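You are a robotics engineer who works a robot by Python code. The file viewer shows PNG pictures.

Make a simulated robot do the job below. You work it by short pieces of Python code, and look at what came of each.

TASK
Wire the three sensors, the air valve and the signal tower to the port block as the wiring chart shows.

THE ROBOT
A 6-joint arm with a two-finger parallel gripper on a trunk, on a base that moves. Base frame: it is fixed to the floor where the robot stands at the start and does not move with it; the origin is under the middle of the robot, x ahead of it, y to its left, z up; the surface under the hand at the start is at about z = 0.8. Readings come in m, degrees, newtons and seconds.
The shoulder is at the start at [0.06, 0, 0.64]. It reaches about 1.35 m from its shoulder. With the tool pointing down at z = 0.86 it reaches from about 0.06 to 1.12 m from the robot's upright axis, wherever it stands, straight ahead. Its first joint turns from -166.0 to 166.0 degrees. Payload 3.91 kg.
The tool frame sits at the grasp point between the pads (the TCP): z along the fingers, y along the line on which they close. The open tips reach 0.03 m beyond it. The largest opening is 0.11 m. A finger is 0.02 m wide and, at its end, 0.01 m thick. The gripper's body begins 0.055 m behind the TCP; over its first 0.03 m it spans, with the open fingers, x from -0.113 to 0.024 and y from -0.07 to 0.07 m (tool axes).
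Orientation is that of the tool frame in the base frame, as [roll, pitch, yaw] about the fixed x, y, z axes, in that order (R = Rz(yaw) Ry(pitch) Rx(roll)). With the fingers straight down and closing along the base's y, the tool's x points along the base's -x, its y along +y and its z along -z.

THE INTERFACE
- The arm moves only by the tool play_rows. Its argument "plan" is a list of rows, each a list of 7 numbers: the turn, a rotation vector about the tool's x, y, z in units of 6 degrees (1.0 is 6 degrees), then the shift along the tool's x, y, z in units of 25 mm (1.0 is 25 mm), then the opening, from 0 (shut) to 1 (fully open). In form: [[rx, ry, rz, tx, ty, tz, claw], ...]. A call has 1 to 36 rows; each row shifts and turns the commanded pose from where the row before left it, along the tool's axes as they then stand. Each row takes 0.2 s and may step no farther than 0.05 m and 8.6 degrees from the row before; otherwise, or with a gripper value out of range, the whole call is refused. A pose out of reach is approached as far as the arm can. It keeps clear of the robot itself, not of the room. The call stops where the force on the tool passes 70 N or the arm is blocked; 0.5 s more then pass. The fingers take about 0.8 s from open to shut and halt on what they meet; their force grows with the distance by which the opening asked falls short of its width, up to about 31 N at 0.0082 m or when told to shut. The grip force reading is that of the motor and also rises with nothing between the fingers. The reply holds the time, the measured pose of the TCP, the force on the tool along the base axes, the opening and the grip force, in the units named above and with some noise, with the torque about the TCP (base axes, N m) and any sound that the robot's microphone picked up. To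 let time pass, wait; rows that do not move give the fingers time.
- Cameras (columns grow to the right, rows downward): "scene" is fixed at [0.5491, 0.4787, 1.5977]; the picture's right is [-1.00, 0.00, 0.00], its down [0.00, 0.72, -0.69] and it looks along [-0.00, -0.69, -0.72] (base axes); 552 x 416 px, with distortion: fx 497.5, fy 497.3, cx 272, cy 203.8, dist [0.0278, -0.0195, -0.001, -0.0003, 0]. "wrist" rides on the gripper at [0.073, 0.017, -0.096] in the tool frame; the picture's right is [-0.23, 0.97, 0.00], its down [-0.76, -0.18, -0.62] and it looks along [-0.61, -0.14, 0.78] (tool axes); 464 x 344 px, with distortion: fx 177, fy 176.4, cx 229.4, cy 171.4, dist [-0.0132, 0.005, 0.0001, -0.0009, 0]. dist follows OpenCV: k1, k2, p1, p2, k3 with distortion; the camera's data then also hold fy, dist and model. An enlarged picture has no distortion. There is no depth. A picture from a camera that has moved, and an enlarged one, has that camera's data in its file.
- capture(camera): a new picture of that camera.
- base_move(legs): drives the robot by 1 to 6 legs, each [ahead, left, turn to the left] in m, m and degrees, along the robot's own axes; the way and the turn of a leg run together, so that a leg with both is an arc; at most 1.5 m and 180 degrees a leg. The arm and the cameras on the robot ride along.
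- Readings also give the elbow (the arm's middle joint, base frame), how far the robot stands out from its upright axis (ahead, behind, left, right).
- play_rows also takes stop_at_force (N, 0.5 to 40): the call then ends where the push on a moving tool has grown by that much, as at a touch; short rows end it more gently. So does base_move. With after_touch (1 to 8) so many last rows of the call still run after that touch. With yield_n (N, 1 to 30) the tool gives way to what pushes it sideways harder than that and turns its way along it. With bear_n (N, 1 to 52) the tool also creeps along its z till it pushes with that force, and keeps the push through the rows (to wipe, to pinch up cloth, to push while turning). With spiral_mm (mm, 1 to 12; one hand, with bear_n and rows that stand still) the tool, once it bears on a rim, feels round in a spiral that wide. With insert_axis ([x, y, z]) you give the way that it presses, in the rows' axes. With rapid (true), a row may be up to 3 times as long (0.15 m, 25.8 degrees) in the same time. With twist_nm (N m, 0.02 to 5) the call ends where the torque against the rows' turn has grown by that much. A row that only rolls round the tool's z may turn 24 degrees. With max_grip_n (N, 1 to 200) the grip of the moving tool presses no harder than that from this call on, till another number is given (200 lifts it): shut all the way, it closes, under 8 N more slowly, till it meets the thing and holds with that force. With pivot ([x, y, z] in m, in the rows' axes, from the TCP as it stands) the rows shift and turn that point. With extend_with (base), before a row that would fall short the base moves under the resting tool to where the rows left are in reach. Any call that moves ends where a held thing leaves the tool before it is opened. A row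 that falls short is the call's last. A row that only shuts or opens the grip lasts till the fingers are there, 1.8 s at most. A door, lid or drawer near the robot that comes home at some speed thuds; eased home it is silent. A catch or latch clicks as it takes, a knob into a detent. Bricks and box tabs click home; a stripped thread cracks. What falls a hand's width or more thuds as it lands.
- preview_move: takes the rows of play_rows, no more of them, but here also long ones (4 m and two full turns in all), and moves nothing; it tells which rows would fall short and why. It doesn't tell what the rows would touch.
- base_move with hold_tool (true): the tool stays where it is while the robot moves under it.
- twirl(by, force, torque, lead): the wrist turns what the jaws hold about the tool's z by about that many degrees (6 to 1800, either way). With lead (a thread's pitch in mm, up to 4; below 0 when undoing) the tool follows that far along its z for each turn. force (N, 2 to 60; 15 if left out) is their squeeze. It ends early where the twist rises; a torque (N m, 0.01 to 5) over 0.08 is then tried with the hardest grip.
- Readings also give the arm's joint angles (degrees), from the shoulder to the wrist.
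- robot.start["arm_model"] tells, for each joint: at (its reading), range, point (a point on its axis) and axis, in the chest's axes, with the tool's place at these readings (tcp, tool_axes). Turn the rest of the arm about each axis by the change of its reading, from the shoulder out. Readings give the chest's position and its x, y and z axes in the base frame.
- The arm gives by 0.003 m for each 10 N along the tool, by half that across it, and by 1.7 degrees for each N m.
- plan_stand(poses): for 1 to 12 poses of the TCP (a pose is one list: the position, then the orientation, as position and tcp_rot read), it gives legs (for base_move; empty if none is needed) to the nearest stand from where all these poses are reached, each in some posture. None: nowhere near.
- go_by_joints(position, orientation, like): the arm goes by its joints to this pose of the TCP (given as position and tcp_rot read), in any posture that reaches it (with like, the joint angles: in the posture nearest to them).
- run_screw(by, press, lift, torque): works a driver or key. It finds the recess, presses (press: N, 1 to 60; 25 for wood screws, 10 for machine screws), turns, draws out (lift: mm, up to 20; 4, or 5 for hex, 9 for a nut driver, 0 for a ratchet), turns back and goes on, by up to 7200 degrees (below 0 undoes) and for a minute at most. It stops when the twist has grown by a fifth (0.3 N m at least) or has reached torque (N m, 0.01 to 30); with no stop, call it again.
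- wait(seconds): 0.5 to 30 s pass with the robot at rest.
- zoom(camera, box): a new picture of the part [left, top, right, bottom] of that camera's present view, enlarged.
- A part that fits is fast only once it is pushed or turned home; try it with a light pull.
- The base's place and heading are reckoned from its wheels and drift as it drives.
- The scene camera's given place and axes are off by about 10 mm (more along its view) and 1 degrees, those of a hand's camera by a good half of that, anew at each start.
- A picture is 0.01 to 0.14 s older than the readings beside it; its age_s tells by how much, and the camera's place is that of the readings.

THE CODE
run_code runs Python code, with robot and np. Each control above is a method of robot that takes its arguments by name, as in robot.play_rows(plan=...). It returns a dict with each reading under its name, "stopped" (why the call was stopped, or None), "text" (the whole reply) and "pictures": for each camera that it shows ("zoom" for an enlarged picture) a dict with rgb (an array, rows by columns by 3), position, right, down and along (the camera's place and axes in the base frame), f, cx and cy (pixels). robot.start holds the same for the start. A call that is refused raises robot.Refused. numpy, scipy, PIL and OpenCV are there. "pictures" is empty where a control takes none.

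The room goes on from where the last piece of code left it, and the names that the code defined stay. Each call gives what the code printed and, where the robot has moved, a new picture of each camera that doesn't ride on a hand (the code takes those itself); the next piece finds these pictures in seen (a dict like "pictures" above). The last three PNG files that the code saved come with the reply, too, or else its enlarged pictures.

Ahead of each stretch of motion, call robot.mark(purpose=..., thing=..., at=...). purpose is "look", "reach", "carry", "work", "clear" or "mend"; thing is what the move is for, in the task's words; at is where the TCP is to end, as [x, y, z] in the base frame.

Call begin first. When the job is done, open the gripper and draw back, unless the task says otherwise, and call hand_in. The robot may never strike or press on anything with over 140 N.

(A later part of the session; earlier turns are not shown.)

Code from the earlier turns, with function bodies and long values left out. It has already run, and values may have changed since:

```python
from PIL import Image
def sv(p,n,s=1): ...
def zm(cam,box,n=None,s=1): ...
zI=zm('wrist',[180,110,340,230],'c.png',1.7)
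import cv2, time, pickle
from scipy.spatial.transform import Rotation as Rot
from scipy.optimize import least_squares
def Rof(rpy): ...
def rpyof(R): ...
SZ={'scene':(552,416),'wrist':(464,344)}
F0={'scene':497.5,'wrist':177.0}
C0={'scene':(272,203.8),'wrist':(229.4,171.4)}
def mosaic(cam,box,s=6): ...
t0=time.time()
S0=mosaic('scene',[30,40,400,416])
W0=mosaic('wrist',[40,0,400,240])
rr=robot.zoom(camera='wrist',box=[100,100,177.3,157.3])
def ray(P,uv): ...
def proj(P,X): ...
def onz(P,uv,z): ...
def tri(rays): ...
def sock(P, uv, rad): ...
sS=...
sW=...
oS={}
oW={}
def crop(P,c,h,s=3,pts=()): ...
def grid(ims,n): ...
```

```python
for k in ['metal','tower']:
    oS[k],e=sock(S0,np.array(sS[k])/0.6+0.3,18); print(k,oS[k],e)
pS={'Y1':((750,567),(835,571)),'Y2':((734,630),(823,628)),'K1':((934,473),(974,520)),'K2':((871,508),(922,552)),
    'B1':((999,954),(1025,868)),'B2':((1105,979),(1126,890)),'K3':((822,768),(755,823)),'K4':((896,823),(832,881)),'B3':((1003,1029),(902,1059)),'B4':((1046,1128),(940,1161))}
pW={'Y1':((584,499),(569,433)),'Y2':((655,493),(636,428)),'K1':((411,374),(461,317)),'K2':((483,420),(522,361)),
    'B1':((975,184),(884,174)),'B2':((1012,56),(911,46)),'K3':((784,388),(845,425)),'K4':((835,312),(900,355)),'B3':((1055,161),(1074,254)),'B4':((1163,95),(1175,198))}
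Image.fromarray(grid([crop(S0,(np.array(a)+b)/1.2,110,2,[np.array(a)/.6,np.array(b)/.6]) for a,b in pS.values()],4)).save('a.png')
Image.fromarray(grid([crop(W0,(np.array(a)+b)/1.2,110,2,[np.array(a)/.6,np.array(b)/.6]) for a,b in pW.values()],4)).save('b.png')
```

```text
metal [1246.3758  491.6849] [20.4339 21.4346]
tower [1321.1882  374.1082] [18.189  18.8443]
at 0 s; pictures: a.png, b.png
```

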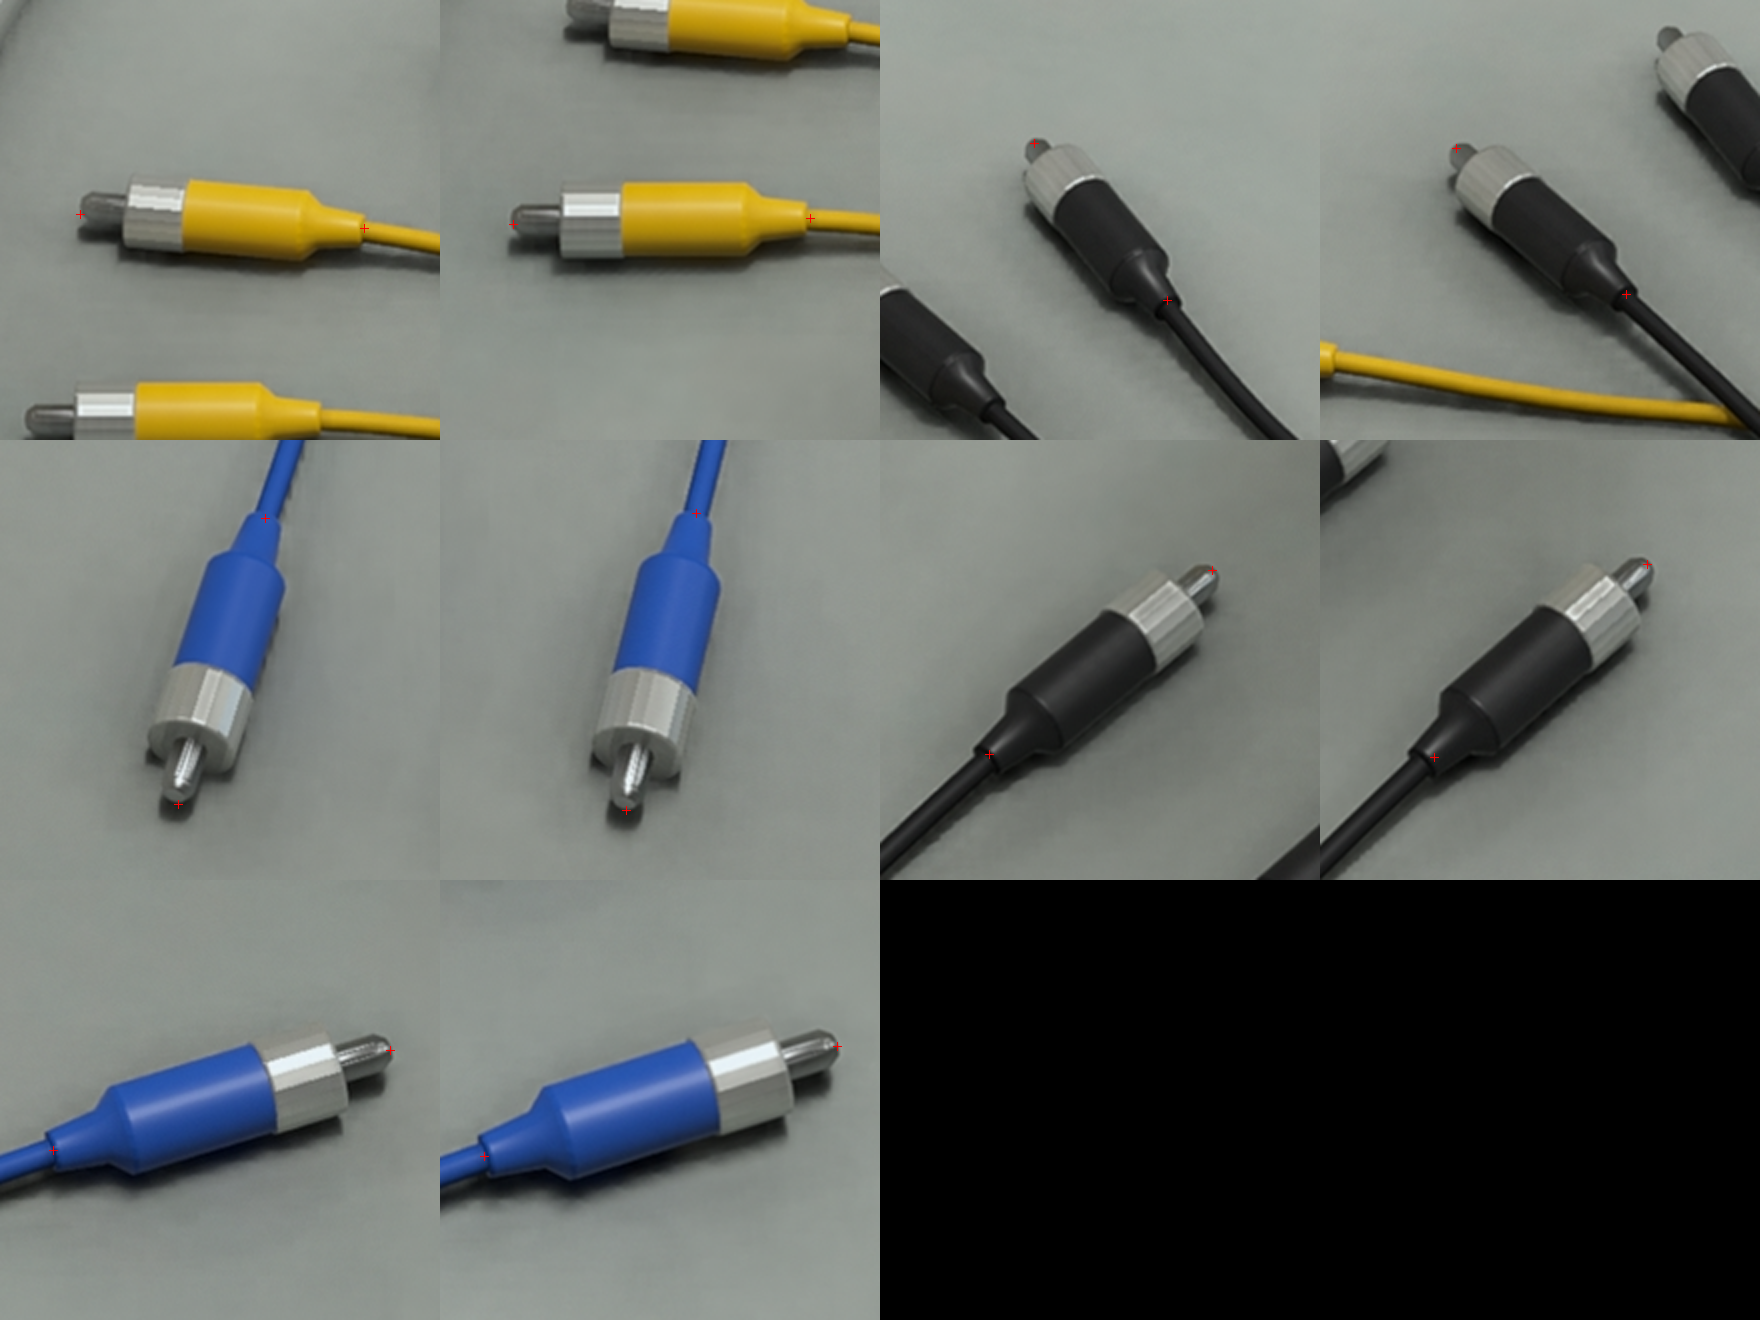

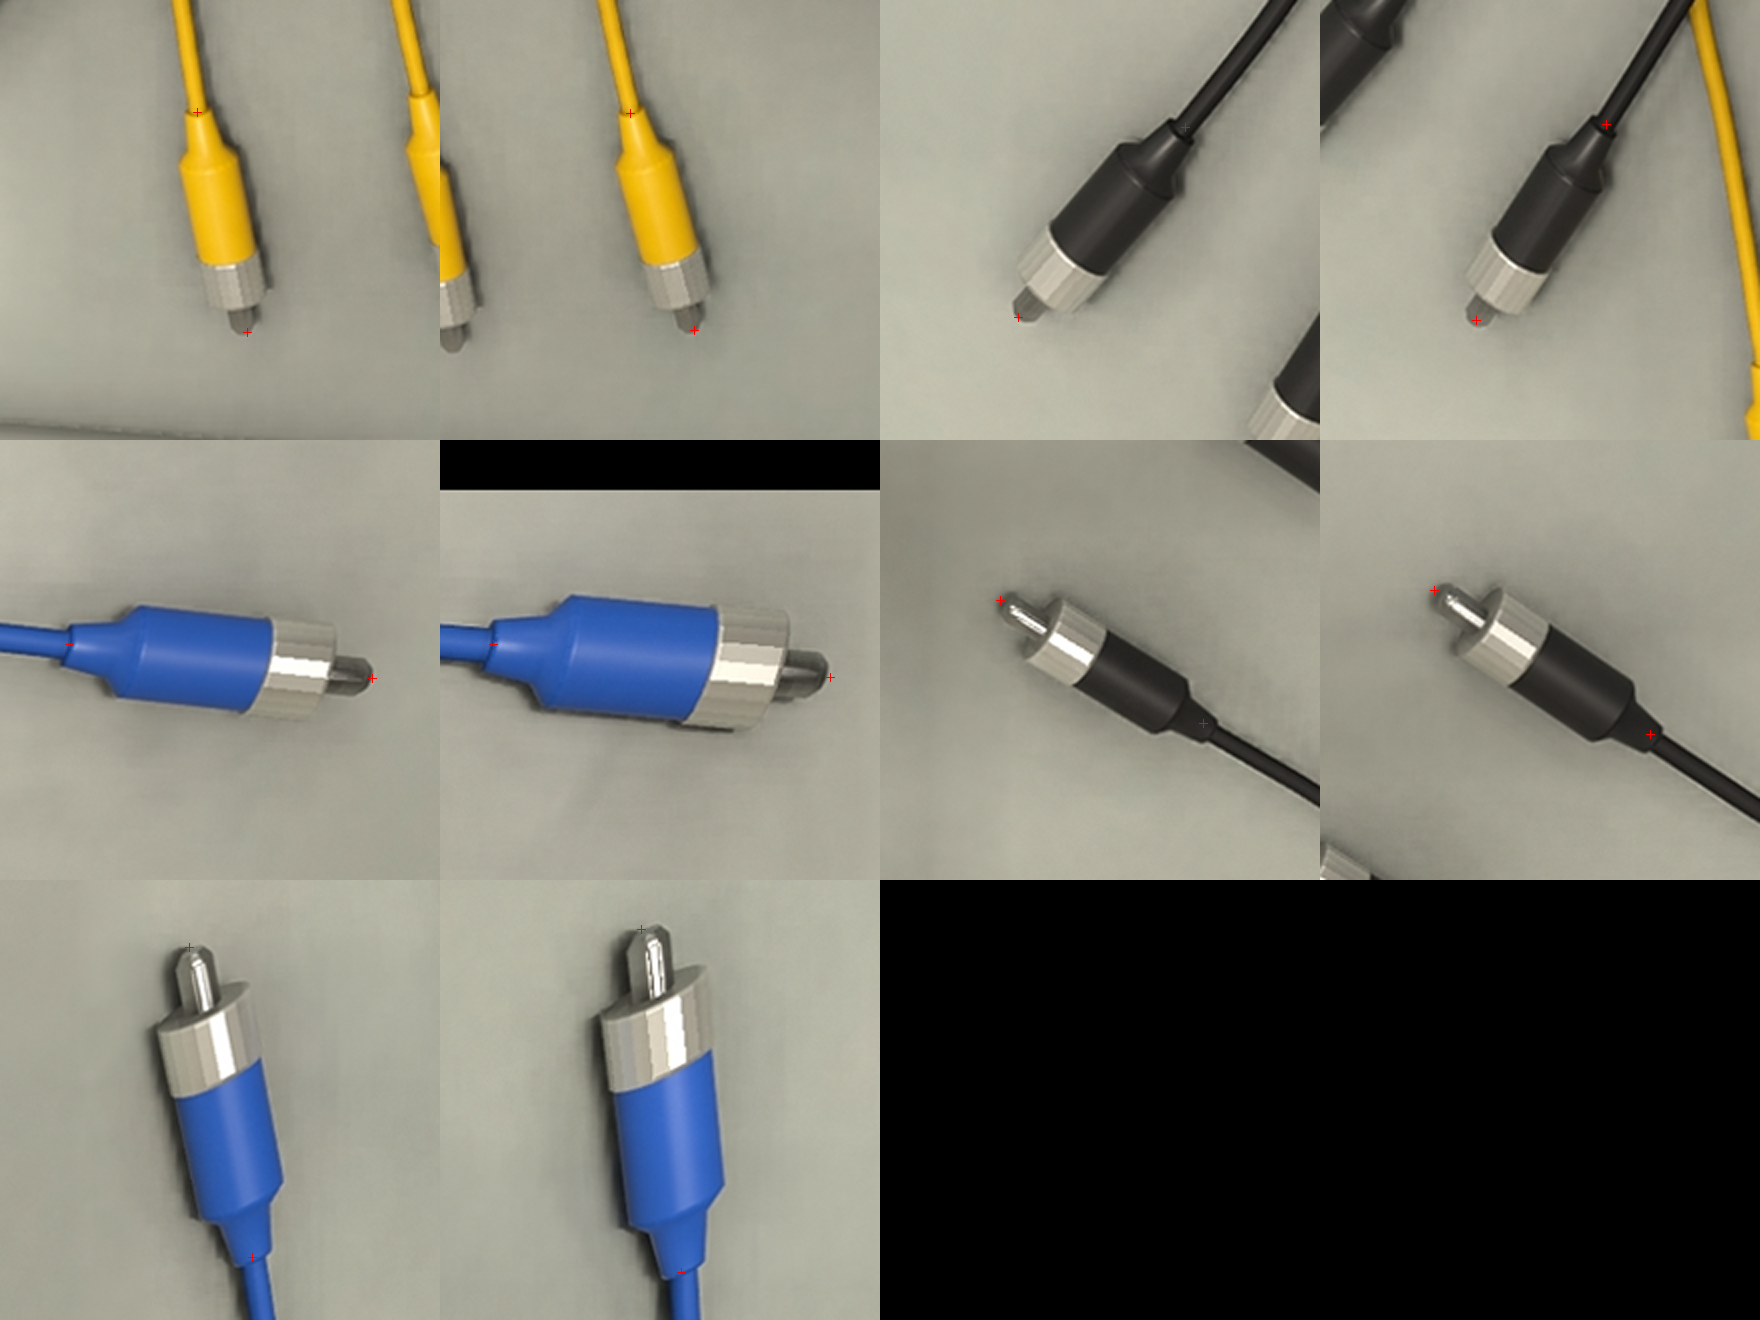

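```python
from scipy.optimize import minimize
def rectify(P,c,half,res,z=None):
    n=int(round(2*half/res))+1; g=np.linspace(-half,half,n)
    X=np.stack([c[0]+g[None,:]+0*g[:,None],c[1]+g[:,None]+0*g[None,:],np.full((n,n),c[2])],-1)
    uv=proj(P,X).astype(np.float32)
    return cv2.remap(P['rgb'],uv[...,0],uv[...,1],cv2.INTER_CUBIC),g
def sockfit(P,uv,z=0.84,rad=0.0065,srch=0.003):
    c=onz(P,uv,z); im,g=rectify(P,c,rad+srch+0.001,0.0002); im=im.astype(np.float32)
    gx,gy=np.meshgrid(g,g)
    rs=np.arange(0.0002,rad,0.0002); an=np.linspace(0,2*np.pi,48,endpoint=False)
    def pol(x):
        u=((x[0]*1e-3+rs[:,None]*np.cos(an))-g[0])/0.0002; v=((x[1]*1e-3+rs[:,None]*np.sin(an))-g[0])/0.0002
        from scipy.ndimage import map_coordinates as mc
        return np.stack([mc(im[...,k],[v,u],order=1) for k in (0,2)],-1)
    def cost(x):
        p=pol(x); return p.var(1).sum()/(p.reshape(-1,2).var(0).sum()*len(rs)+1e-6)
    s=srch*1e3
    best=min(((cost((a,b)),a,b) for a in np.arange(-s,s+.01,0.6) for b in np.arange(-s,s+.01,0.6)))
    r=minimize(cost,best[1:],method='Nelder-Mead',options=dict(xatol=1e-3,fatol=1e-6,initial_simplex=np.array(best[1:])+np.array([[0,0],[.3,0],[0,.3]])))
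    X=c+np.r_[r.x*1e-3,0]
    return proj(P,X),r.fun,pol(r.x).mean(1)
for k in sS:
    u,f_,pr=sockfit(S0,np.array(sS[k])/.6+.3); s=f'{k} {u} {u-oS[k]} {f_:.2f}'; oS[k]=u
    if k in sW:
        u,f_,pr=sockfit(W0,np.array(sW[k])/.6+.3); s+=f' | {u} {u-oW[k]} {f_:.2f}'; oW[k]=u
    print(s)
print(pr[:,1].round())
def adj(P,x):
    # x: rotation (deg, base axes), shift (mm)
    Q=dict(P); R=Rot.from_rotvec(np.radians(x[:3])).as_matrix()
    for k in ('right','down','along'): Q[k]=R@P[k]
    Q['position']=P['position']+np.asarray(x[3:6])*1e-3
    return Q
def res0(x):
    S=adj(S0,x[:6]); W=adj(W0,x[6:12]); zs,zd,zp=x[12:15]
    r=[x[:3]/1.0,x[3:6]/10,x[6:9]/0.55,x[9:12]/5.5,[(zp-0.808)/0.02]]
    for k in oW:
        z=zs if k[0].isupper() else zd
        r.append((onz(S,oS[k],z)-onz(W,oW[k],z))[:2]/0.0003)
    for k in pS:
        for j in (0,1):
            r.append((onz(S,np.array(pS[k][j])/.6,zp)-onz(W,np.array(pW[k][j])/.6,zp))[:2]/0.0012)
    return np.concatenate(r)
o=least_squares(res0,np.r_[np.zeros(12),.84,.84,.808],x_scale=np.r_[np.ones(12),[.001]*3]); print(o.x,o.cost); x0=o.x
print(np.sqrt(np.diag(np.linalg.inv(o.jac.T@o.jac))))
print(o.fun.round(1))
S=adj(S0,x0[:6]); W=adj(W0,x0[6:12])
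for k in oS: print(k,onz(S,oS[k],x0[12] if k[0].isupper() else x0[13]))
for k in pS:
    a,b=[onz(S,np.array(pS[k][j])/.6,x0[14]) for j in (0,1)]; print(k,a,b,np.linalg.norm(a-b),np.degrees(np.arctan2(*(a-b)[[1,0]])))
```

```text
photo [ 497.5763 1696.0512] [ 0.0167 -0.0301] 0.01
gate [ 635.969  1474.6184] [ 0.0164 -0.0225] 0.01 | [1581.9373 1062.0415] [0.0019 0.0214] 0.02
valve [ 759.1218 1277.4952] [-0.001  -0.0103] 0.01 | [1423.8913 1050.706 ] [-0.0034  0.0332] 0.01
IN1 [ 842.8767 1084.3073] [ 0.01   -0.0144] 0.01 | [1251.1582 1057.8934] [-0.011   0.0353] 0.01
IN2 [896.8124 999.708 ] [-0.0007 -0.0123] 0.01 | [1166.6738 1051.8829] [-0.0062  0.0138] 0.01
IN3 [947.9491 919.3895] [ 0.0054 -0.023 ] 0.01 | [1081.4121 1045.8721] [0.0281 0.0191] 0.02
SAFE [996.4923 843.1252] [-0.0037 -0.0262] 0.01 | [ 995.2779 1039.7558] [0.0044 0.0119] 0.02
OUT1 [1042.7292  770.4306] [-0.     -0.0228] 0.01 | [ 908.3632 1033.6171] [0.0108 0.0273] 0.02
OUT2 [1086.7986  701.1487] [ 0.002  -0.0235] 0.02 | [ 820.5527 1027.1739] [-0.0141  0.0203] 0.02
OUT3 [1128.7046  635.3638] [-0.0037 -0.0143] 0.02
metal [1246.9657  496.9959] [0.5899 5.311 ] 0.02 | [513.1437 985.6187] [0.0081 0.0207] 0.01
tower [1321.216   378.5274] [0.0278 4.4192] 0.03 | [313.1998 971.2091] [0.007  0.0157] 0.02
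[ 22.  23.  23.  23.  23.  23.  23.  23.  21.  18.  14.  12.  16.  31.  59.  96. 127. 140. 128.  98.  65.  39.  23.  15.  13.  14.  14.  15.  15.  15.  15.
  15.]
[-0.4287 -1.3493  0.1395  3.9152  0.2079 -8.7075  0.158   0.3738  0.0933 -1.1844 -0.063   2.5798  0.8478  0.8477  0.8087] 14.198981738227934
[0.1428 0.2677 0.4367 6.6523 8.7544 6.5156 0.1361 0.2024 0.4381 5.0148 5.3021 4.7831 0.008  0.008  0.0084]
[-0.4 -1.3  0.1  0.4  0.  -0.9  0.3  0.7  0.2 -0.2 -0.   0.5  0.  -0.  -0.2  0.2  0.1 -0.2 -0.1 -0.1  0.1 -0.1  0.1  0.1  0.2  0.1  0.   0.5 -0.5  0.   0.
 -0.1  0.1 -0.4  1.3 -0.6  0.  -0.7  0.4 -1.3  0.3 -0.4  1.3  0.6 -1.5 -0.1 -0.3 -0.2 -1.2 -0.3  1.  -0.1 -0.7  0.2  0.6  0.2 -1.3  1.   0.6  0.8 -0.6  0.8
  1.2 -1.1 -1.   0.6  0.7 -0.5 -0.4  0.4  0.8 -0.6 -0.4]
photo [0.8416 0.0313 0.8477]
gate [ 0.8166 -0.0441  0.8477]
valve [ 0.7916 -0.1194  0.8477]
IN1 [ 0.7767 -0.2023  0.8478]
IN2 [ 0.7635 -0.2418  0.8478]
IN3 [ 0.7504 -0.2814  0.8478]
SAFE [ 0.7372 -0.3209  0.8478]
OUT1 [ 0.7241 -0.3605  0.8478]
OUT2 [ 0.7109 -0.4002  0.8478]
OUT3 [ 0.6978 -0.4397  0.8478]
metal [ 0.6555 -0.529   0.8477]
tower [ 0.6273 -0.6136  0.8477]
Y1 [ 0.6464 -0.3052  0.8087] [ 0.5938 -0.3004  0.8087] 0.05287078096530409 -5.1277801737462
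Y2 [ 0.6535 -0.252   0.8087] [ 0.6003 -0.2525  0.8087] 0.05322502575222309 0.5057588336534425
K1 [ 0.5306 -0.3889  0.8087] [ 0.5065 -0.3439  0.8087] 0.05108571413813727 -61.74857102085551
K2 [ 0.5716 -0.3567  0.8087] [ 0.5399 -0.3159  0.8087] 0.0516897975608474 -52.153845487953205
B1 [ 0.5066 -0.0239  0.8087] [ 0.4903 -0.0766  0.8087] 0.055157270141056106 72.78325952548985
B2 [ 0.4543 -0.0085  0.8087] [ 0.4385 -0.0618  0.8087] 0.05557458086617063 73.50976436727098
K3 [ 0.5988 -0.1459  0.8087] [ 0.6344 -0.1086  0.8087] 0.051544734161717704 -133.66479883028245
K4 [ 0.558  -0.1073  0.8087] [ 0.5921 -0.07    0.8087] 0.05044952066202675 -132.41178254377934
B3 [0.5067 0.019  0.8087] [0.5565 0.0347 0.8087] 0.05215604806715211 -162.4570878184894
B4 [0.4893 0.0717 0.8087] [0.5395 0.0876 0.8087] 0.05267577054423813 -162.3871402501835
at 0 s; pictures: none, as the robot has not moved
```

```python
st=robot.start; p0=np.array(st['position']); R0=Rof(st['tcp_rot'])
def tool2b(p,R,X): return p+np.asarray(X)@R.T
fing=np.array([[sx*0.01,sy*(0.055+t),0.03] for sy in (1,-1) for t in (0,0.01) for sx in (1,-1)])
Xf=tool2b(p0,R0,fing)
print(proj(S,Xf)); print(proj(W,Xf))
a=crop(S0,proj(S,Xf).mean(0)-[0,40],150,3,proj(S,Xf))
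b=crop(W0,proj(W,Xf[:4]).mean(0),150,3,proj(W,Xf[:4])); c=crop(W0,proj(W,Xf[4:]).mean(0),150,3,proj(W,Xf[4:]))
Image.fromarray(np.hstack([a,b,c])).resize((2025,675)).save('a.png')
def topview(P,z,xr=(0.33,1.0),yr=(-0.75,0.22),res=0.0007,gridl=True):
    xs=np.arange(xr[1],xr[0],-res); ys=np.arange(yr[1],yr[0],-res)
    X=np.stack([xs[:,None]+0*ys[None],ys[None]+0*xs[:,None],np.full((len(xs),len(ys)),z)],-1)
    uv=proj(P,X).astype(np.float32); im=cv2.remap(P['rgb'],uv[...,0],uv[...,1],cv2.INTER_AREA)
    if gridl:
        for x in np.arange(np.ceil(xr[0]*10)/10,xr[1],0.1):
            r=int((xr[1]-x)/res); im[r:r+1,::4]=(255,0,0); cv2.putText(im,f'{x:.1f}',(2,r-2),0,0.5,(255,0,0),1)
        for y in np.arange(np.ceil(yr[0]*10)/10,yr[1],0.1):
            c=int((yr[1]-y)/res); im[::4,c:c+1]=(255,0,0); cv2.putText(im,f'{y:.1f}',(c+2,12),0,0.5,(255,0,0),1)
    return im
Image.fromarray(topview(S,0.803)).save('b.png')
cab={'K34':[(755,823),(680,890),(590,965),(545,992),(500,1040),(450,1085),(436,1120),(450,1152),(490,1168),(540,1150),(600,1092),(680,1005),(750,953),(832,881)],
'B34':[(902,1059),(800,1090),(650,1143),(540,1168),(470,1200),(435,1250),(437,1292),(475,1311),(550,1295),(620,1264),(710,1247),(820,1207),(940,1161)],
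'B12':[(1025,868),(1050,790),(1063,720),(1085,670),(1095,620),(1112,585),(1140,574),(1180,590),(1196,630),(1188,680),(1165,740),(1145,820),(1126,890)],
'Y':[(835,571),(940,590),(1020,596),(1070,592),(1170,603),(1210,615),(1220,637),(1195,653),(1120,647),(1050,638),(930,637),(823,628)],
'K12':[(974,520),(1010,565),(1050,605),(1120,650),(1200,695),(1228,730),(1215,765),(1185,773),(1140,757),(1080,700),(1020,640),(922,552)]}
for k,v in cab.items():
    X=np.array([onz(S,np.array(q)/.6,0.803) for q in v]); print(k,np.linalg.norm(np.diff(X,axis=0),axis=1).sum())
SK={k:onz(S,oS[k],x0[12]) for k in oS}
for a,b in [('photo','IN3'),('gate','SAFE'),('valve','OUT1'),('metal','IN2'),('tower','OUT3')]: print(a,b,np.linalg.norm(SK[a]-SK[b]))
```

```text
[[1689.5302  513.9735]
 [1611.9749  515.5277]
 [1691.769   537.6512]
 [1613.5028  539.2099]
 [1667.3416  279.3092]
 [1596.8314  280.8092]
 [1665.5225  260.0711]
 [1595.5898  261.5659]]
[[1534.2964  740.6681]
 [1534.6036  876.5169]
 [1617.0216  723.0782]
 [1610.3971  861.7171]
 [ 726.7535  912.3761]
 [ 787.6774 1022.3646]
 [ 661.5277  926.2451]
 [ 726.7838 1034.255 ]]
K34 0.4982844507853186
B34 0.49954931477057607
B12 0.4965694043234669
Y 0.49360005268849405
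K12 0.503254731551824
photo IN3 0.32576297959289235
gate SAFE 0.2880779537480633
valve OUT1 0.2505073108785146
metal IN2 0.3066628215012018
tower OUT3 0.18745422659106048
at 0 s; pictures: b.png
```

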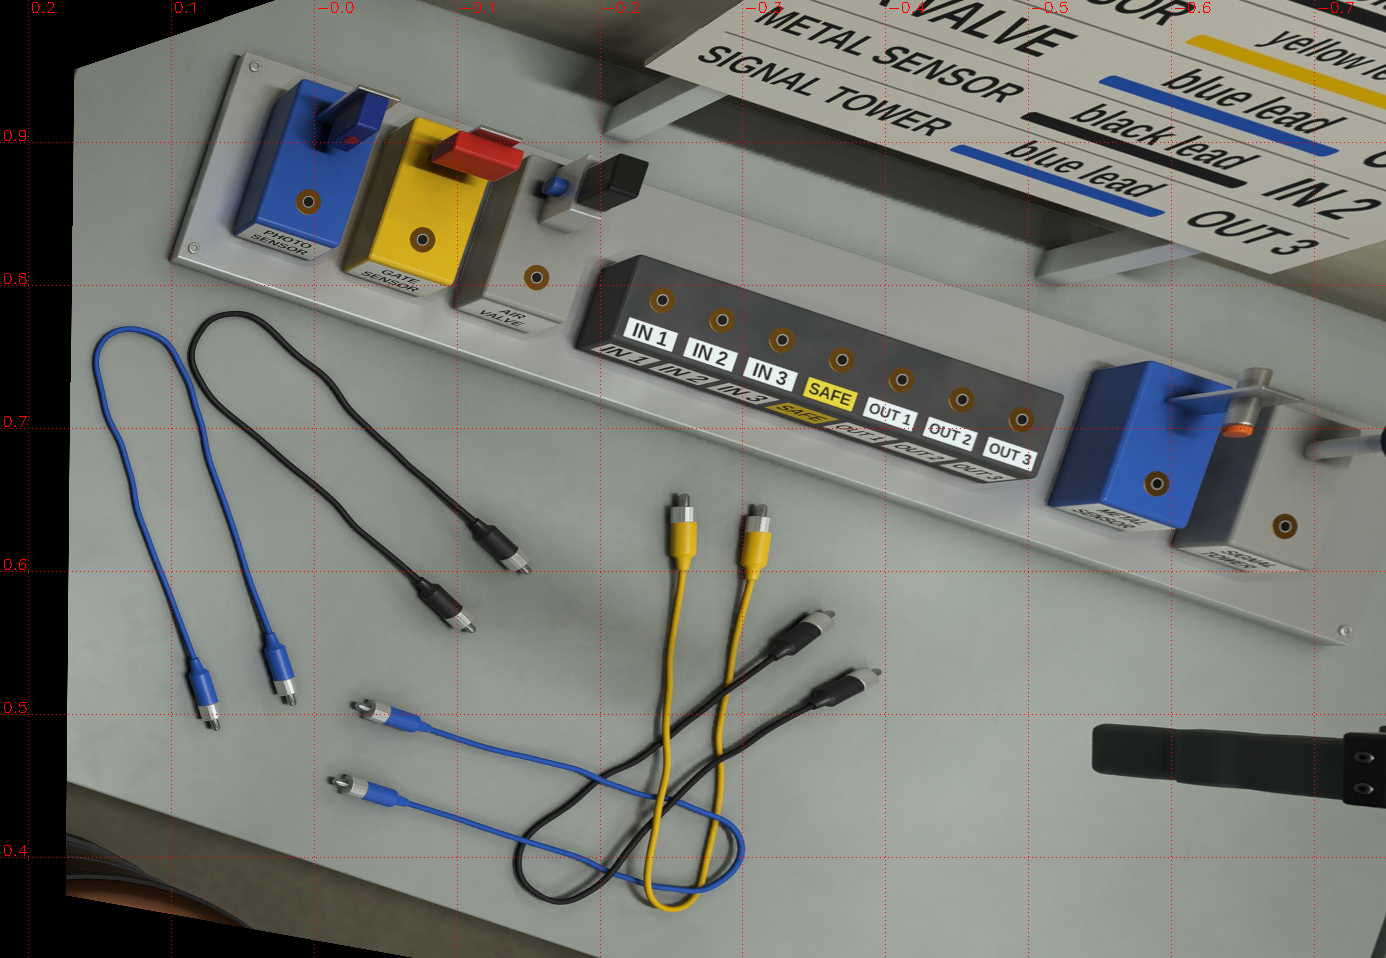

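View /workdir/runs/start0/a.png

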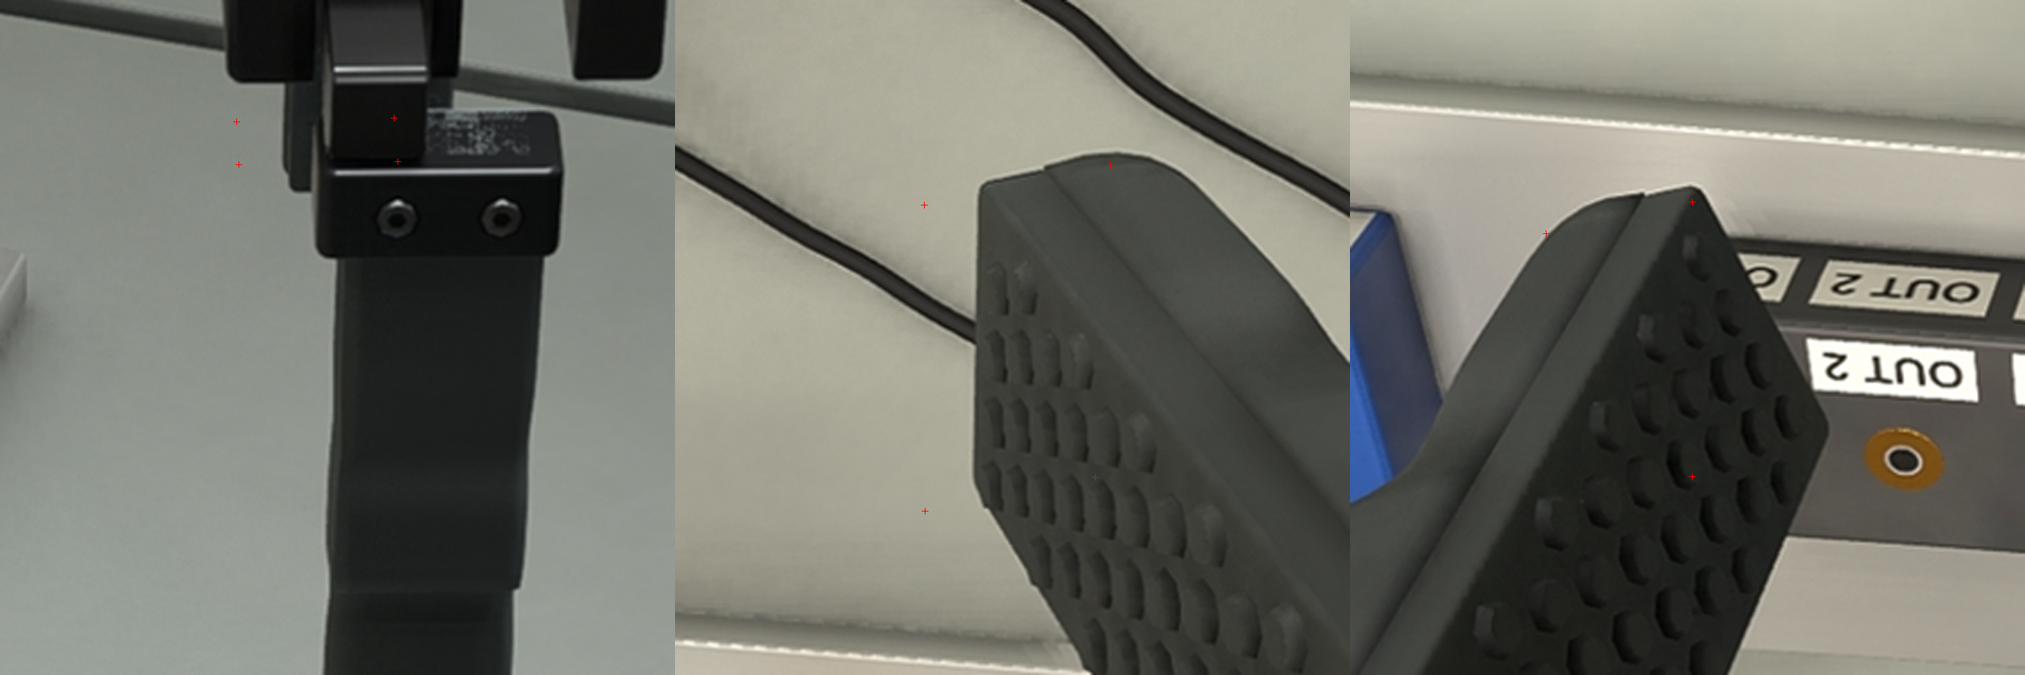

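```python
for i in range(3):
    r=robot.capture(camera='wrist'); print([k for k in r.keys()], r['pictures']['wrist']['position'], r['pictures']['wrist']['along'])
print(r['text'])
AM=st['arm_model']; JI=[0,1,3,4,5,6]
q_at=np.array(AM['at'])[JI]; JR=np.array(AM['range'])[JI]; JP=np.array(AM['point'])[JI]; JA=np.array(AM['axis'])[JI]; JA=JA/np.linalg.norm(JA,axis=1)[:,None]
CH=np.array(st['chest axes']).T; CP=np.array(st['chest position'])
u_,_,v_=np.linalg.svd(np.array(AM['tool_axes']).T); TR=u_@v_
def fk(q,pts=False):
    R=np.eye(3); t=np.zeros(3); P=[]; A=[]
    for i in range(6):
        P.append(R@JP[i]+t); A.append(R@JA[i])
        Ri=Rot.from_rotvec(JA[i]*np.radians(q[i]-q_at[i])).as_matrix()
        t=t+R@(JP[i]-Ri@JP[i]); R=R@Ri
    p=CP+CH@(R@np.array(AM['tcp'])+t); Rt=CH@R@TR
    if pts: return p,Rt,CP+np.array(P)@CH.T,np.array(A)@CH.T
    return p,Rt
def ik(p,R,q0):
    q=np.array(q0,float)
    for it in range(60):
        pp,RR,P,A=fk(q,True)
        e=np.r_[p-pp,Rot.from_matrix(R@RR.T).as_rotvec()*0.3]
        if np.linalg.norm(e)<1e-5: break
        J=np.vstack([np.cross(A,pp-P).T,A.T*0.3])
        dq=np.degrees(np.linalg.solve(J.T@J+1e-5*np.eye(6),J.T@e)); q+=dq*min(1,15/np.abs(dq).max())
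    return q,np.linalg.norm(e)
print(fk(q_at)[0],rpyof(fk(q_at)[1]))
def Rgrasp(az,th):
    # plug tip direction az (deg); tool z leans th toward the tip; camera side (tool +x) over the tip
    a=np.radians(az); t=np.radians(th); h=np.array([np.cos(a),np.sin(a),0]); up=np.array([0,0,1.])
    z=h*np.sin(t)-up*np.cos(t); x=h*np.cos(t)+up*np.sin(t)
    return np.stack([x,np.cross(z,x),z],1)
def Rins(az,th): return Rgrasp(az,th-90)   # az: direction from the socket to the hand
def path_q(p1,R1,p2,R2,q,n=20):
    rv=Rot.from_matrix(R1.T@R2).as_rotvec()
    for s in np.linspace(0,1,n+1)[1:]:
        q,e=ik(p1+(p2-p1)*s,R1@Rot.from_rotvec(rv*s).as_matrix(),q)
    return q,e
for k in pS:
    a,b=[onz(S,np.array(pS[k][j])/.6,x0[14]) for j in (0,1)]; az=np.degrees(np.arctan2(*(a-b)[[1,0]]))
    R=Rgrasp(az,30); p=(a+b)/2-R[:,2]*0.025
    print(k,round(az),path_q(p0,R0,p,R,q_at))
for k in SK:
    R=Rins(161.6,30); p=SK[k]+[0,0,0.025]-R[:,2]*0.025
    print(k,path_q(p0,R0,p,R,q_at))
r=robot.preview_move(plan=[[0,0,10,4,0,0,1]]); print(r)
```

```text
['stopped', 'text', 'taken', 'pictures'] [ 0.4401 -0.1825  1.2456] [ 0.6076 -0.1413 -0.7816]
['stopped', 'text', 'taken', 'pictures'] [ 0.4401 -0.1825  1.2456] [ 0.6076 -0.1413 -0.7816]
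['stopped', 'text', 'taken', 'pictures'] [ 0.4401 -0.1825  1.2456] [ 0.6076 -0.1413 -0.7816]
taken
[ 0.5115 -0.2004  1.1527] [-179.9885    0.0859  179.9885]
Y1 -5 (array([  33.3098,   -1.4567,  120.6073,   23.5566,   36.2247, -224.2705]), np.float64(6.797895300443524e-06))
Y2 1 (array([ 29.2832,  -2.8788, 122.0969,  24.5438,  36.7343, 133.5276]), np.float64(6.6809906596882585e-06))
K1 -62 (array([  33.3008,   -6.2221,  125.4351,  -23.7463,   36.2576, -135.3326]), np.float64(1.1904475134278498e-06))
K2 -52 (array([  30.0192,   -5.4815,  124.716 ,  -19.5807,   34.1982, -144.2006]), np.float64(2.62060364881718e-06))
B1 73 (array([ 21.592 , -11.0643, 129.8547,  32.6754,  67.445 ,  71.1253]), np.float64(2.2436264735643996e-07))
B2 74 (array([ 22.3423, -16.5794, 134.3114,  32.1879,  69.036 ,  70.5542]), np.float64(1.955116640923836e-07))
K3 -134 (array([  3.9169,   8.1472, 109.4653, -22.7754,  83.2191, -43.3252]), np.float64(5.792968721740519e-08))
K4 -132 (array([  0.3033,   4.0743, 114.4178, -21.9346,  83.1982, -41.048 ]), np.float64(7.972087626356825e-08))
B3 -162 (array([ -6.1145,   3.3377, 115.2775,  -5.6855,  90.8889, -10.022 ]), np.float64(1.63486127579887e-07))
B4 -162 (array([-11.559 ,   2.5136, 116.2268,  -3.0223,  91.1225,  -5.3105]), np.float64(2.2739316860638292e-07))
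photo (array([ -9.1107,   5.5978, 114.91  , -84.1719,  23.7093,  98.2352]), np.float64(6.461954322063755e-08))
gate (array([ -1.9708,   2.6711, 118.3628, -88.1284,  17.5541,  98.5554]), np.float64(1.0987833495351423e-06))
valve (array([  5.8903,   0.6036, 120.695 , -93.6665,  10.8335, 100.0638]), np.float64(2.9714375966248025e-07))
IN1 (array([  14.7853,    0.6264,  120.6685, -111.7425,    3.3678,  113.5866]), np.float64(1.6658780464325124e-06))
IN2 (array([ 19.1665,   0.5295, 120.7813, -26.8956,  -1.4659,  26.5056]), np.float64(6.0864861945389296e-06))
IN3 (array([  23.5423,    0.7309,  120.5501,  104.7835,    4.6121, -107.4048]), np.float64(6.544276072518572e-07))
SAFE (array([  27.8615,    1.2228,  120.0025,   96.1068,    8.2385, -100.9324]), np.float64(1.016302759282617e-06))
OUT1 (array([ 32.0837,   1.9975, 119.1291,  91.932 ,  11.8355, -98.914 ]), np.float64(2.67174293382657e-06))
OUT2 (array([ 36.1637,   3.0384, 117.9359,  89.0718,  15.3292, -98.1375]), np.float64(6.974180002506718e-07))
OUT3 (array([ 40.0519,   4.3177, 116.4385,  86.7617,  18.6724, -97.8083]), np.float64(1.1540443012378308e-07))
metal (array([ 48.953 ,   7.2421, 112.8901,  82.4872,  26.3688, -98.0699]), np.float64(8.749690781911912e-06))
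tower (array([ 55.5635,  11.6738, 107.1897,  78.6779,  32.2518, -97.4385]), np.float64(3.850650191917013e-06))
{'stopped': None, 'text': 'every row is in reach', 'every row is in reach': '', 'pictures': {}}
at 0 s; pictures: scene
```

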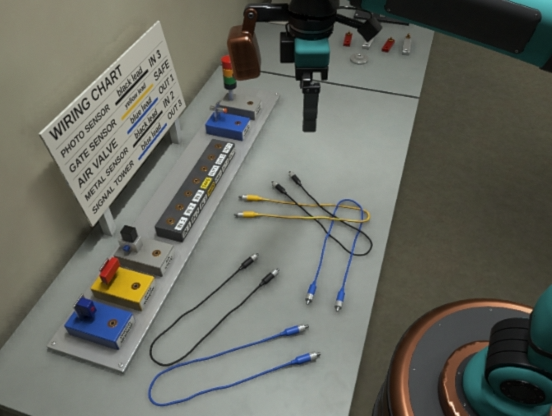

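```python
from scipy.ndimage import map_coordinates as mc, gaussian_filter1d as gf1
# shape (mm): pin length, ring end, body end, shoulder end, total, r pin, r ring, r body, r shoulder, r end
SH=np.array([9.0,19.7,41.5,44.5,52.5,2.7,7.2,6.8,3.9,2.7])
def prof(sh):
    return np.array([[0,sh[5]*0.45],[sh[5]*0.75,sh[5]],[sh[0],sh[5]],[sh[0],sh[6]],[sh[1],sh[6]],[sh[1],sh[7]],[sh[2],sh[7]],[sh[3],sh[8]],[sh[4],sh[9]]])*1e-3
def frame(a):
    a=a/np.linalg.norm(a); e=np.cross(a,[0.31,0.2,0.93]) if abs(a[2])<0.7 else np.cross(a,[1.,0,0]); e/=np.linalg.norm(e); return a,e,np.cross(a,e)
def mpts(sh,tip,a,M):
    # M rows: segment index, fraction, angle
    pr=prof(sh); a,e1,e2=frame(a); i=M[:,0].astype(int); tr=pr[i]+(pr[i+1]-pr[i])*M[:,1:2]
    return tip-a*tr[:,:1]+tr[:,1:2]*(np.cos(M[:,2:3])*e1+np.sin(M[:,2:3])*e2)
def medges(P,sh,tip,a,tool=None):
    pr=prof(sh); a,e1,e2=frame(a); C=P['position']; v=C-tip; tc=-(v@a); rc=np.hypot(v@e1,v@e2); a0=np.arctan2(v@e2,v@e1)
    M=[];D=[]
    for i,n in ((1,5),(3,6),(5,14),(7,4)):
        k=(pr[i+1,1]-pr[i,1])/(pr[i+1,0]-pr[i,0]); d=np.arccos(np.clip((pr[i,1]+k*(tc-pr[i,0]))/rc,-1,1))
        for sg in (1,-1):
            for fr in np.linspace(0.12,0.88,n): M.append((i,fr,a0+sg*d)); D.append((0,0.01,0))
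    for i,fr,n in ((3,1,16),(3,0,20),(7,1,8)):
        for an in np.linspace(-1.25,1.25,n): M.append((i,fr,a0+an)); D.append((0,0,0.01))
    for sg in (1,-1):
        M.append((0,0.5,a0+sg*1.57)); D.append((0,0.01,0))
    M=np.array(M); X=mpts(sh,tip,a,M); X2=mpts(sh,tip,a,M+np.array(D))
    dirs=C-X; dirs/=np.linalg.norm(dirs,axis=1)[:,None]
    Q=X[:,None]+dirs[:,None]*np.arange(0.0005,0.09,0.0005)[None,:,None]
    t=-((Q-tip)@a); rr=np.hypot((Q-tip)@e1,(Q-tip)@e2)
    vis=~(rr<np.interp(t,pr[:,0]+np.arange(9)*1e-9,pr[:,1],left=0,right=0.0018)-0.0002).any(1)
    if tool is not None:
        p,R,w=tool; T=(Q-p)@R
        ins=(abs(T[...,0])<0.0115)&(abs(T[...,1])>w/2-0.002)&(abs(T[...,1])<w/2+np.where(T[...,2]>0,0.014,0.022))&(T[...,2]<0.0315)
        ins|=(abs(T[...,0])<0.027)&(abs(T[...,1])<0.072)&(T[...,2]<-0.035)
        vis&=~ins.any(1)
    uv=proj(P,X); tg=proj(P,X2)-uv; n=np.stack([-tg[:,1],tg[:,0]],1); n/=np.linalg.norm(n,axis=1)[:,None]+1e-12
    h,w_=P['rgb'].shape[:2]; vis&=(uv[:,0]>8)&(uv[:,0]<w_-8)&(uv[:,1]>8)&(uv[:,1]<h-8)
    return M[vis],uv[vis],n[vis]
def search(P,uv,n,w):
    s=np.arange(-w-2,w+2.01,0.25); G=uv[:,None]+n[:,None]*s[None,:,None]; tg=np.stack([n[:,1],-n[:,0]],1)
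    pr=0
    for o in (-1.2,0,1.2):
        H=(G+tg[:,None]*o).astype(np.float32); pr=pr+cv2.remap(P['rgb'],H[...,0],H[...,1],cv2.INTER_LINEAR).astype(float)/3
    g=np.linalg.norm(gf1(np.sqrt(pr+10),3.5,axis=1,order=1),axis=2)
    g2=g*np.exp(-0.5*(s/(w*1.0))**2); g2[:,:8]=0; g2[:,-8:]=0
    j=g2.argmax(1); ii=np.arange(len(j))
    for _ in range(4):
        j=np.clip(j,2,len(s)-3); j=j+(g[ii,j+1]>g[ii,j]).astype(int)-(g[ii,j-1]>g[ii,j]).astype(int)
    j=np.clip(j,1,len(s)-2); d=0.5*(g[ii,j-1]-g[ii,j+1])/(g[ii,j-1]-2*g[ii,j]+g[ii,j+1]-1e-9)
    return uv+n*(s[j]+np.clip(d,-1,1)*0.25)[:,None], g[ii,j]>0.035
def obs(P,sh,tip,a,w,tool=None):
    M,uv,n=medges(P,sh,tip,a,tool)
    if len(M)==0: return M,uv,n
    m,ok=search(P,uv,n,w); return M[ok],m[ok],n[ok]
def eres(P,sh,tip,a,O): return ((proj(P,mpts(sh,tip,a,O[0]))-O[1])*O[2]).sum(1)
def rob(r,c=1.0): return np.sign(r)*c*np.sqrt(np.log1p((r/c)**2))
def axv(az,el=0): az,el=np.radians([az,el]); return np.array([np.cos(az)*np.cos(el),np.sin(az)*np.cos(el),np.sin(el)])
def fit_table(P,sh,tip,az,ws=(9,6,4,3,2),tool=None):
    x=np.r_[tip[:2]*1e3,az]; z=tip[2]
    for w in ws:
        O=obs(P,sh,np.r_[x[:2]*1e-3,z],axv(x[2]),w,tool)
        o=least_squares(lambda x:rob(eres(P,sh,np.r_[x[:2]*1e-3,z],axv(x[2]),O),max(1,w/3)),x); x=o.x
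    return np.r_[x[:2]*1e-3,z],x[2],O,np.sqrt(np.mean(o.fun**2))
def show(P,sh,tip,a,h=None,size=440,tool=None,O=None):
    c=proj(P,tip-a*0.026)
    if h is None: h=int(0.036*P['f']/((tip-P['position'])@P['along']))
    s=size/(2*h); u,v=int(c[0]),int(c[1]); pad=h+400
    im=cv2.copyMakeBorder(P['rgb'],pad,pad,pad,pad,cv2.BORDER_CONSTANT)[v-h+pad:v+h+pad,u-h+pad:u+h+pad]; im=cv2.resize(im,(size,size),interpolation=cv2.INTER_CUBIC)
    for q in medges(P,sh,tip,a,tool)[1]:
        q=((q-[u-h,v-h])+.5)*s-.5; cv2.circle(im,(int(q[0]*16),int(q[1]*16)),20,(255,0,0),-1,cv2.LINE_AA,4)
    return im
PL={}; OS={}; OW={}
for k in pS:
    out=[]
    for P,pp,OO in ((S,pS,OS),(W,pW,OW)):
        a,b=[onz(P,np.array(pp[k][j])/.6,x0[14]) for j in (0,1)]; az=np.degrees(np.arctan2(*(a-b)[[1,0]]))
        tip,az,OO[k],e=fit_table(P,SH,(a+b)/2+axv(az)*0.0262,az); out.append((tip,round(az,1),round(e,2),len(OO[k][0])))
    PL[k]=[out[0][0],out[0][1]]; print(k,out)
Image.fromarray(grid([show(S,SH,PL[k][0],axv(PL[k][1]),size=330) for k in PL],5)).save('a.png')
```

```text
Y1 [(array([ 0.6458, -0.3076,  0.8087]), np.float64(-8.7), np.float64(0.74), 98), (array([ 0.646 , -0.3074,  0.8087]), np.float64(-7.8), np.float64(0.84), 100)]
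Y2 [(array([ 0.6533, -0.2533,  0.8087]), np.float64(-1.1), np.float64(0.75), 99), (array([ 0.6535, -0.2519,  0.8087]), np.float64(1.0), np.float64(0.79), 99)]
K1 [(array([ 0.5307, -0.3878,  0.8087]), np.float64(-62.8), np.float64(0.77), 94), (array([ 0.5307, -0.3895,  0.8087]), np.float64(-62.0), np.float64(0.82), 96)]
K2 [(array([ 0.5716, -0.3558,  0.8087]), np.float64(-52.4), np.float64(0.7), 96), (array([ 0.5716, -0.3569,  0.8087]), np.float64(-53.2), np.float64(0.83), 100)]
B1 [(array([ 0.5069, -0.0253,  0.8087]), np.float64(71.9), np.float64(0.69), 102), (array([ 0.5067, -0.0264,  0.8087]), np.float64(71.8), np.float64(0.77), 96)]
B2 [(array([ 0.4546, -0.0096,  0.8087]), np.float64(73.0), np.float64(0.8), 103), (array([ 0.4541, -0.0109,  0.8087]), np.float64(72.7), np.float64(0.61), 97)]
K3 [(array([ 0.6   , -0.1457,  0.8087]), np.float64(-129.4), np.float64(0.93), 95), (array([ 0.5991, -0.1455,  0.8087]), np.float64(-133.1), np.float64(0.72), 104)]
K4 [(array([ 0.5581, -0.1063,  0.8087]), np.float64(-133.5), np.float64(0.89), 99), (array([ 0.5585, -0.1074,  0.8087]), np.float64(-132.8), np.float64(0.79), 104)]
B3 [(array([0.5072, 0.0187, 0.8087]), np.float64(-161.9), np.float64(0.77), 91), (array([0.5066, 0.0186, 0.8087]), np.float64(-161.9), np.float64(0.68), 101)]
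B4 [(array([0.4898, 0.0714, 0.8087]), np.float64(-162.0), np.float64(0.78), 92), (array([0.4892, 0.0717, 0.8087]), np.float64(-162.1), np.float64(0.75), 104)]
at 0 s; pictures: a.png
```

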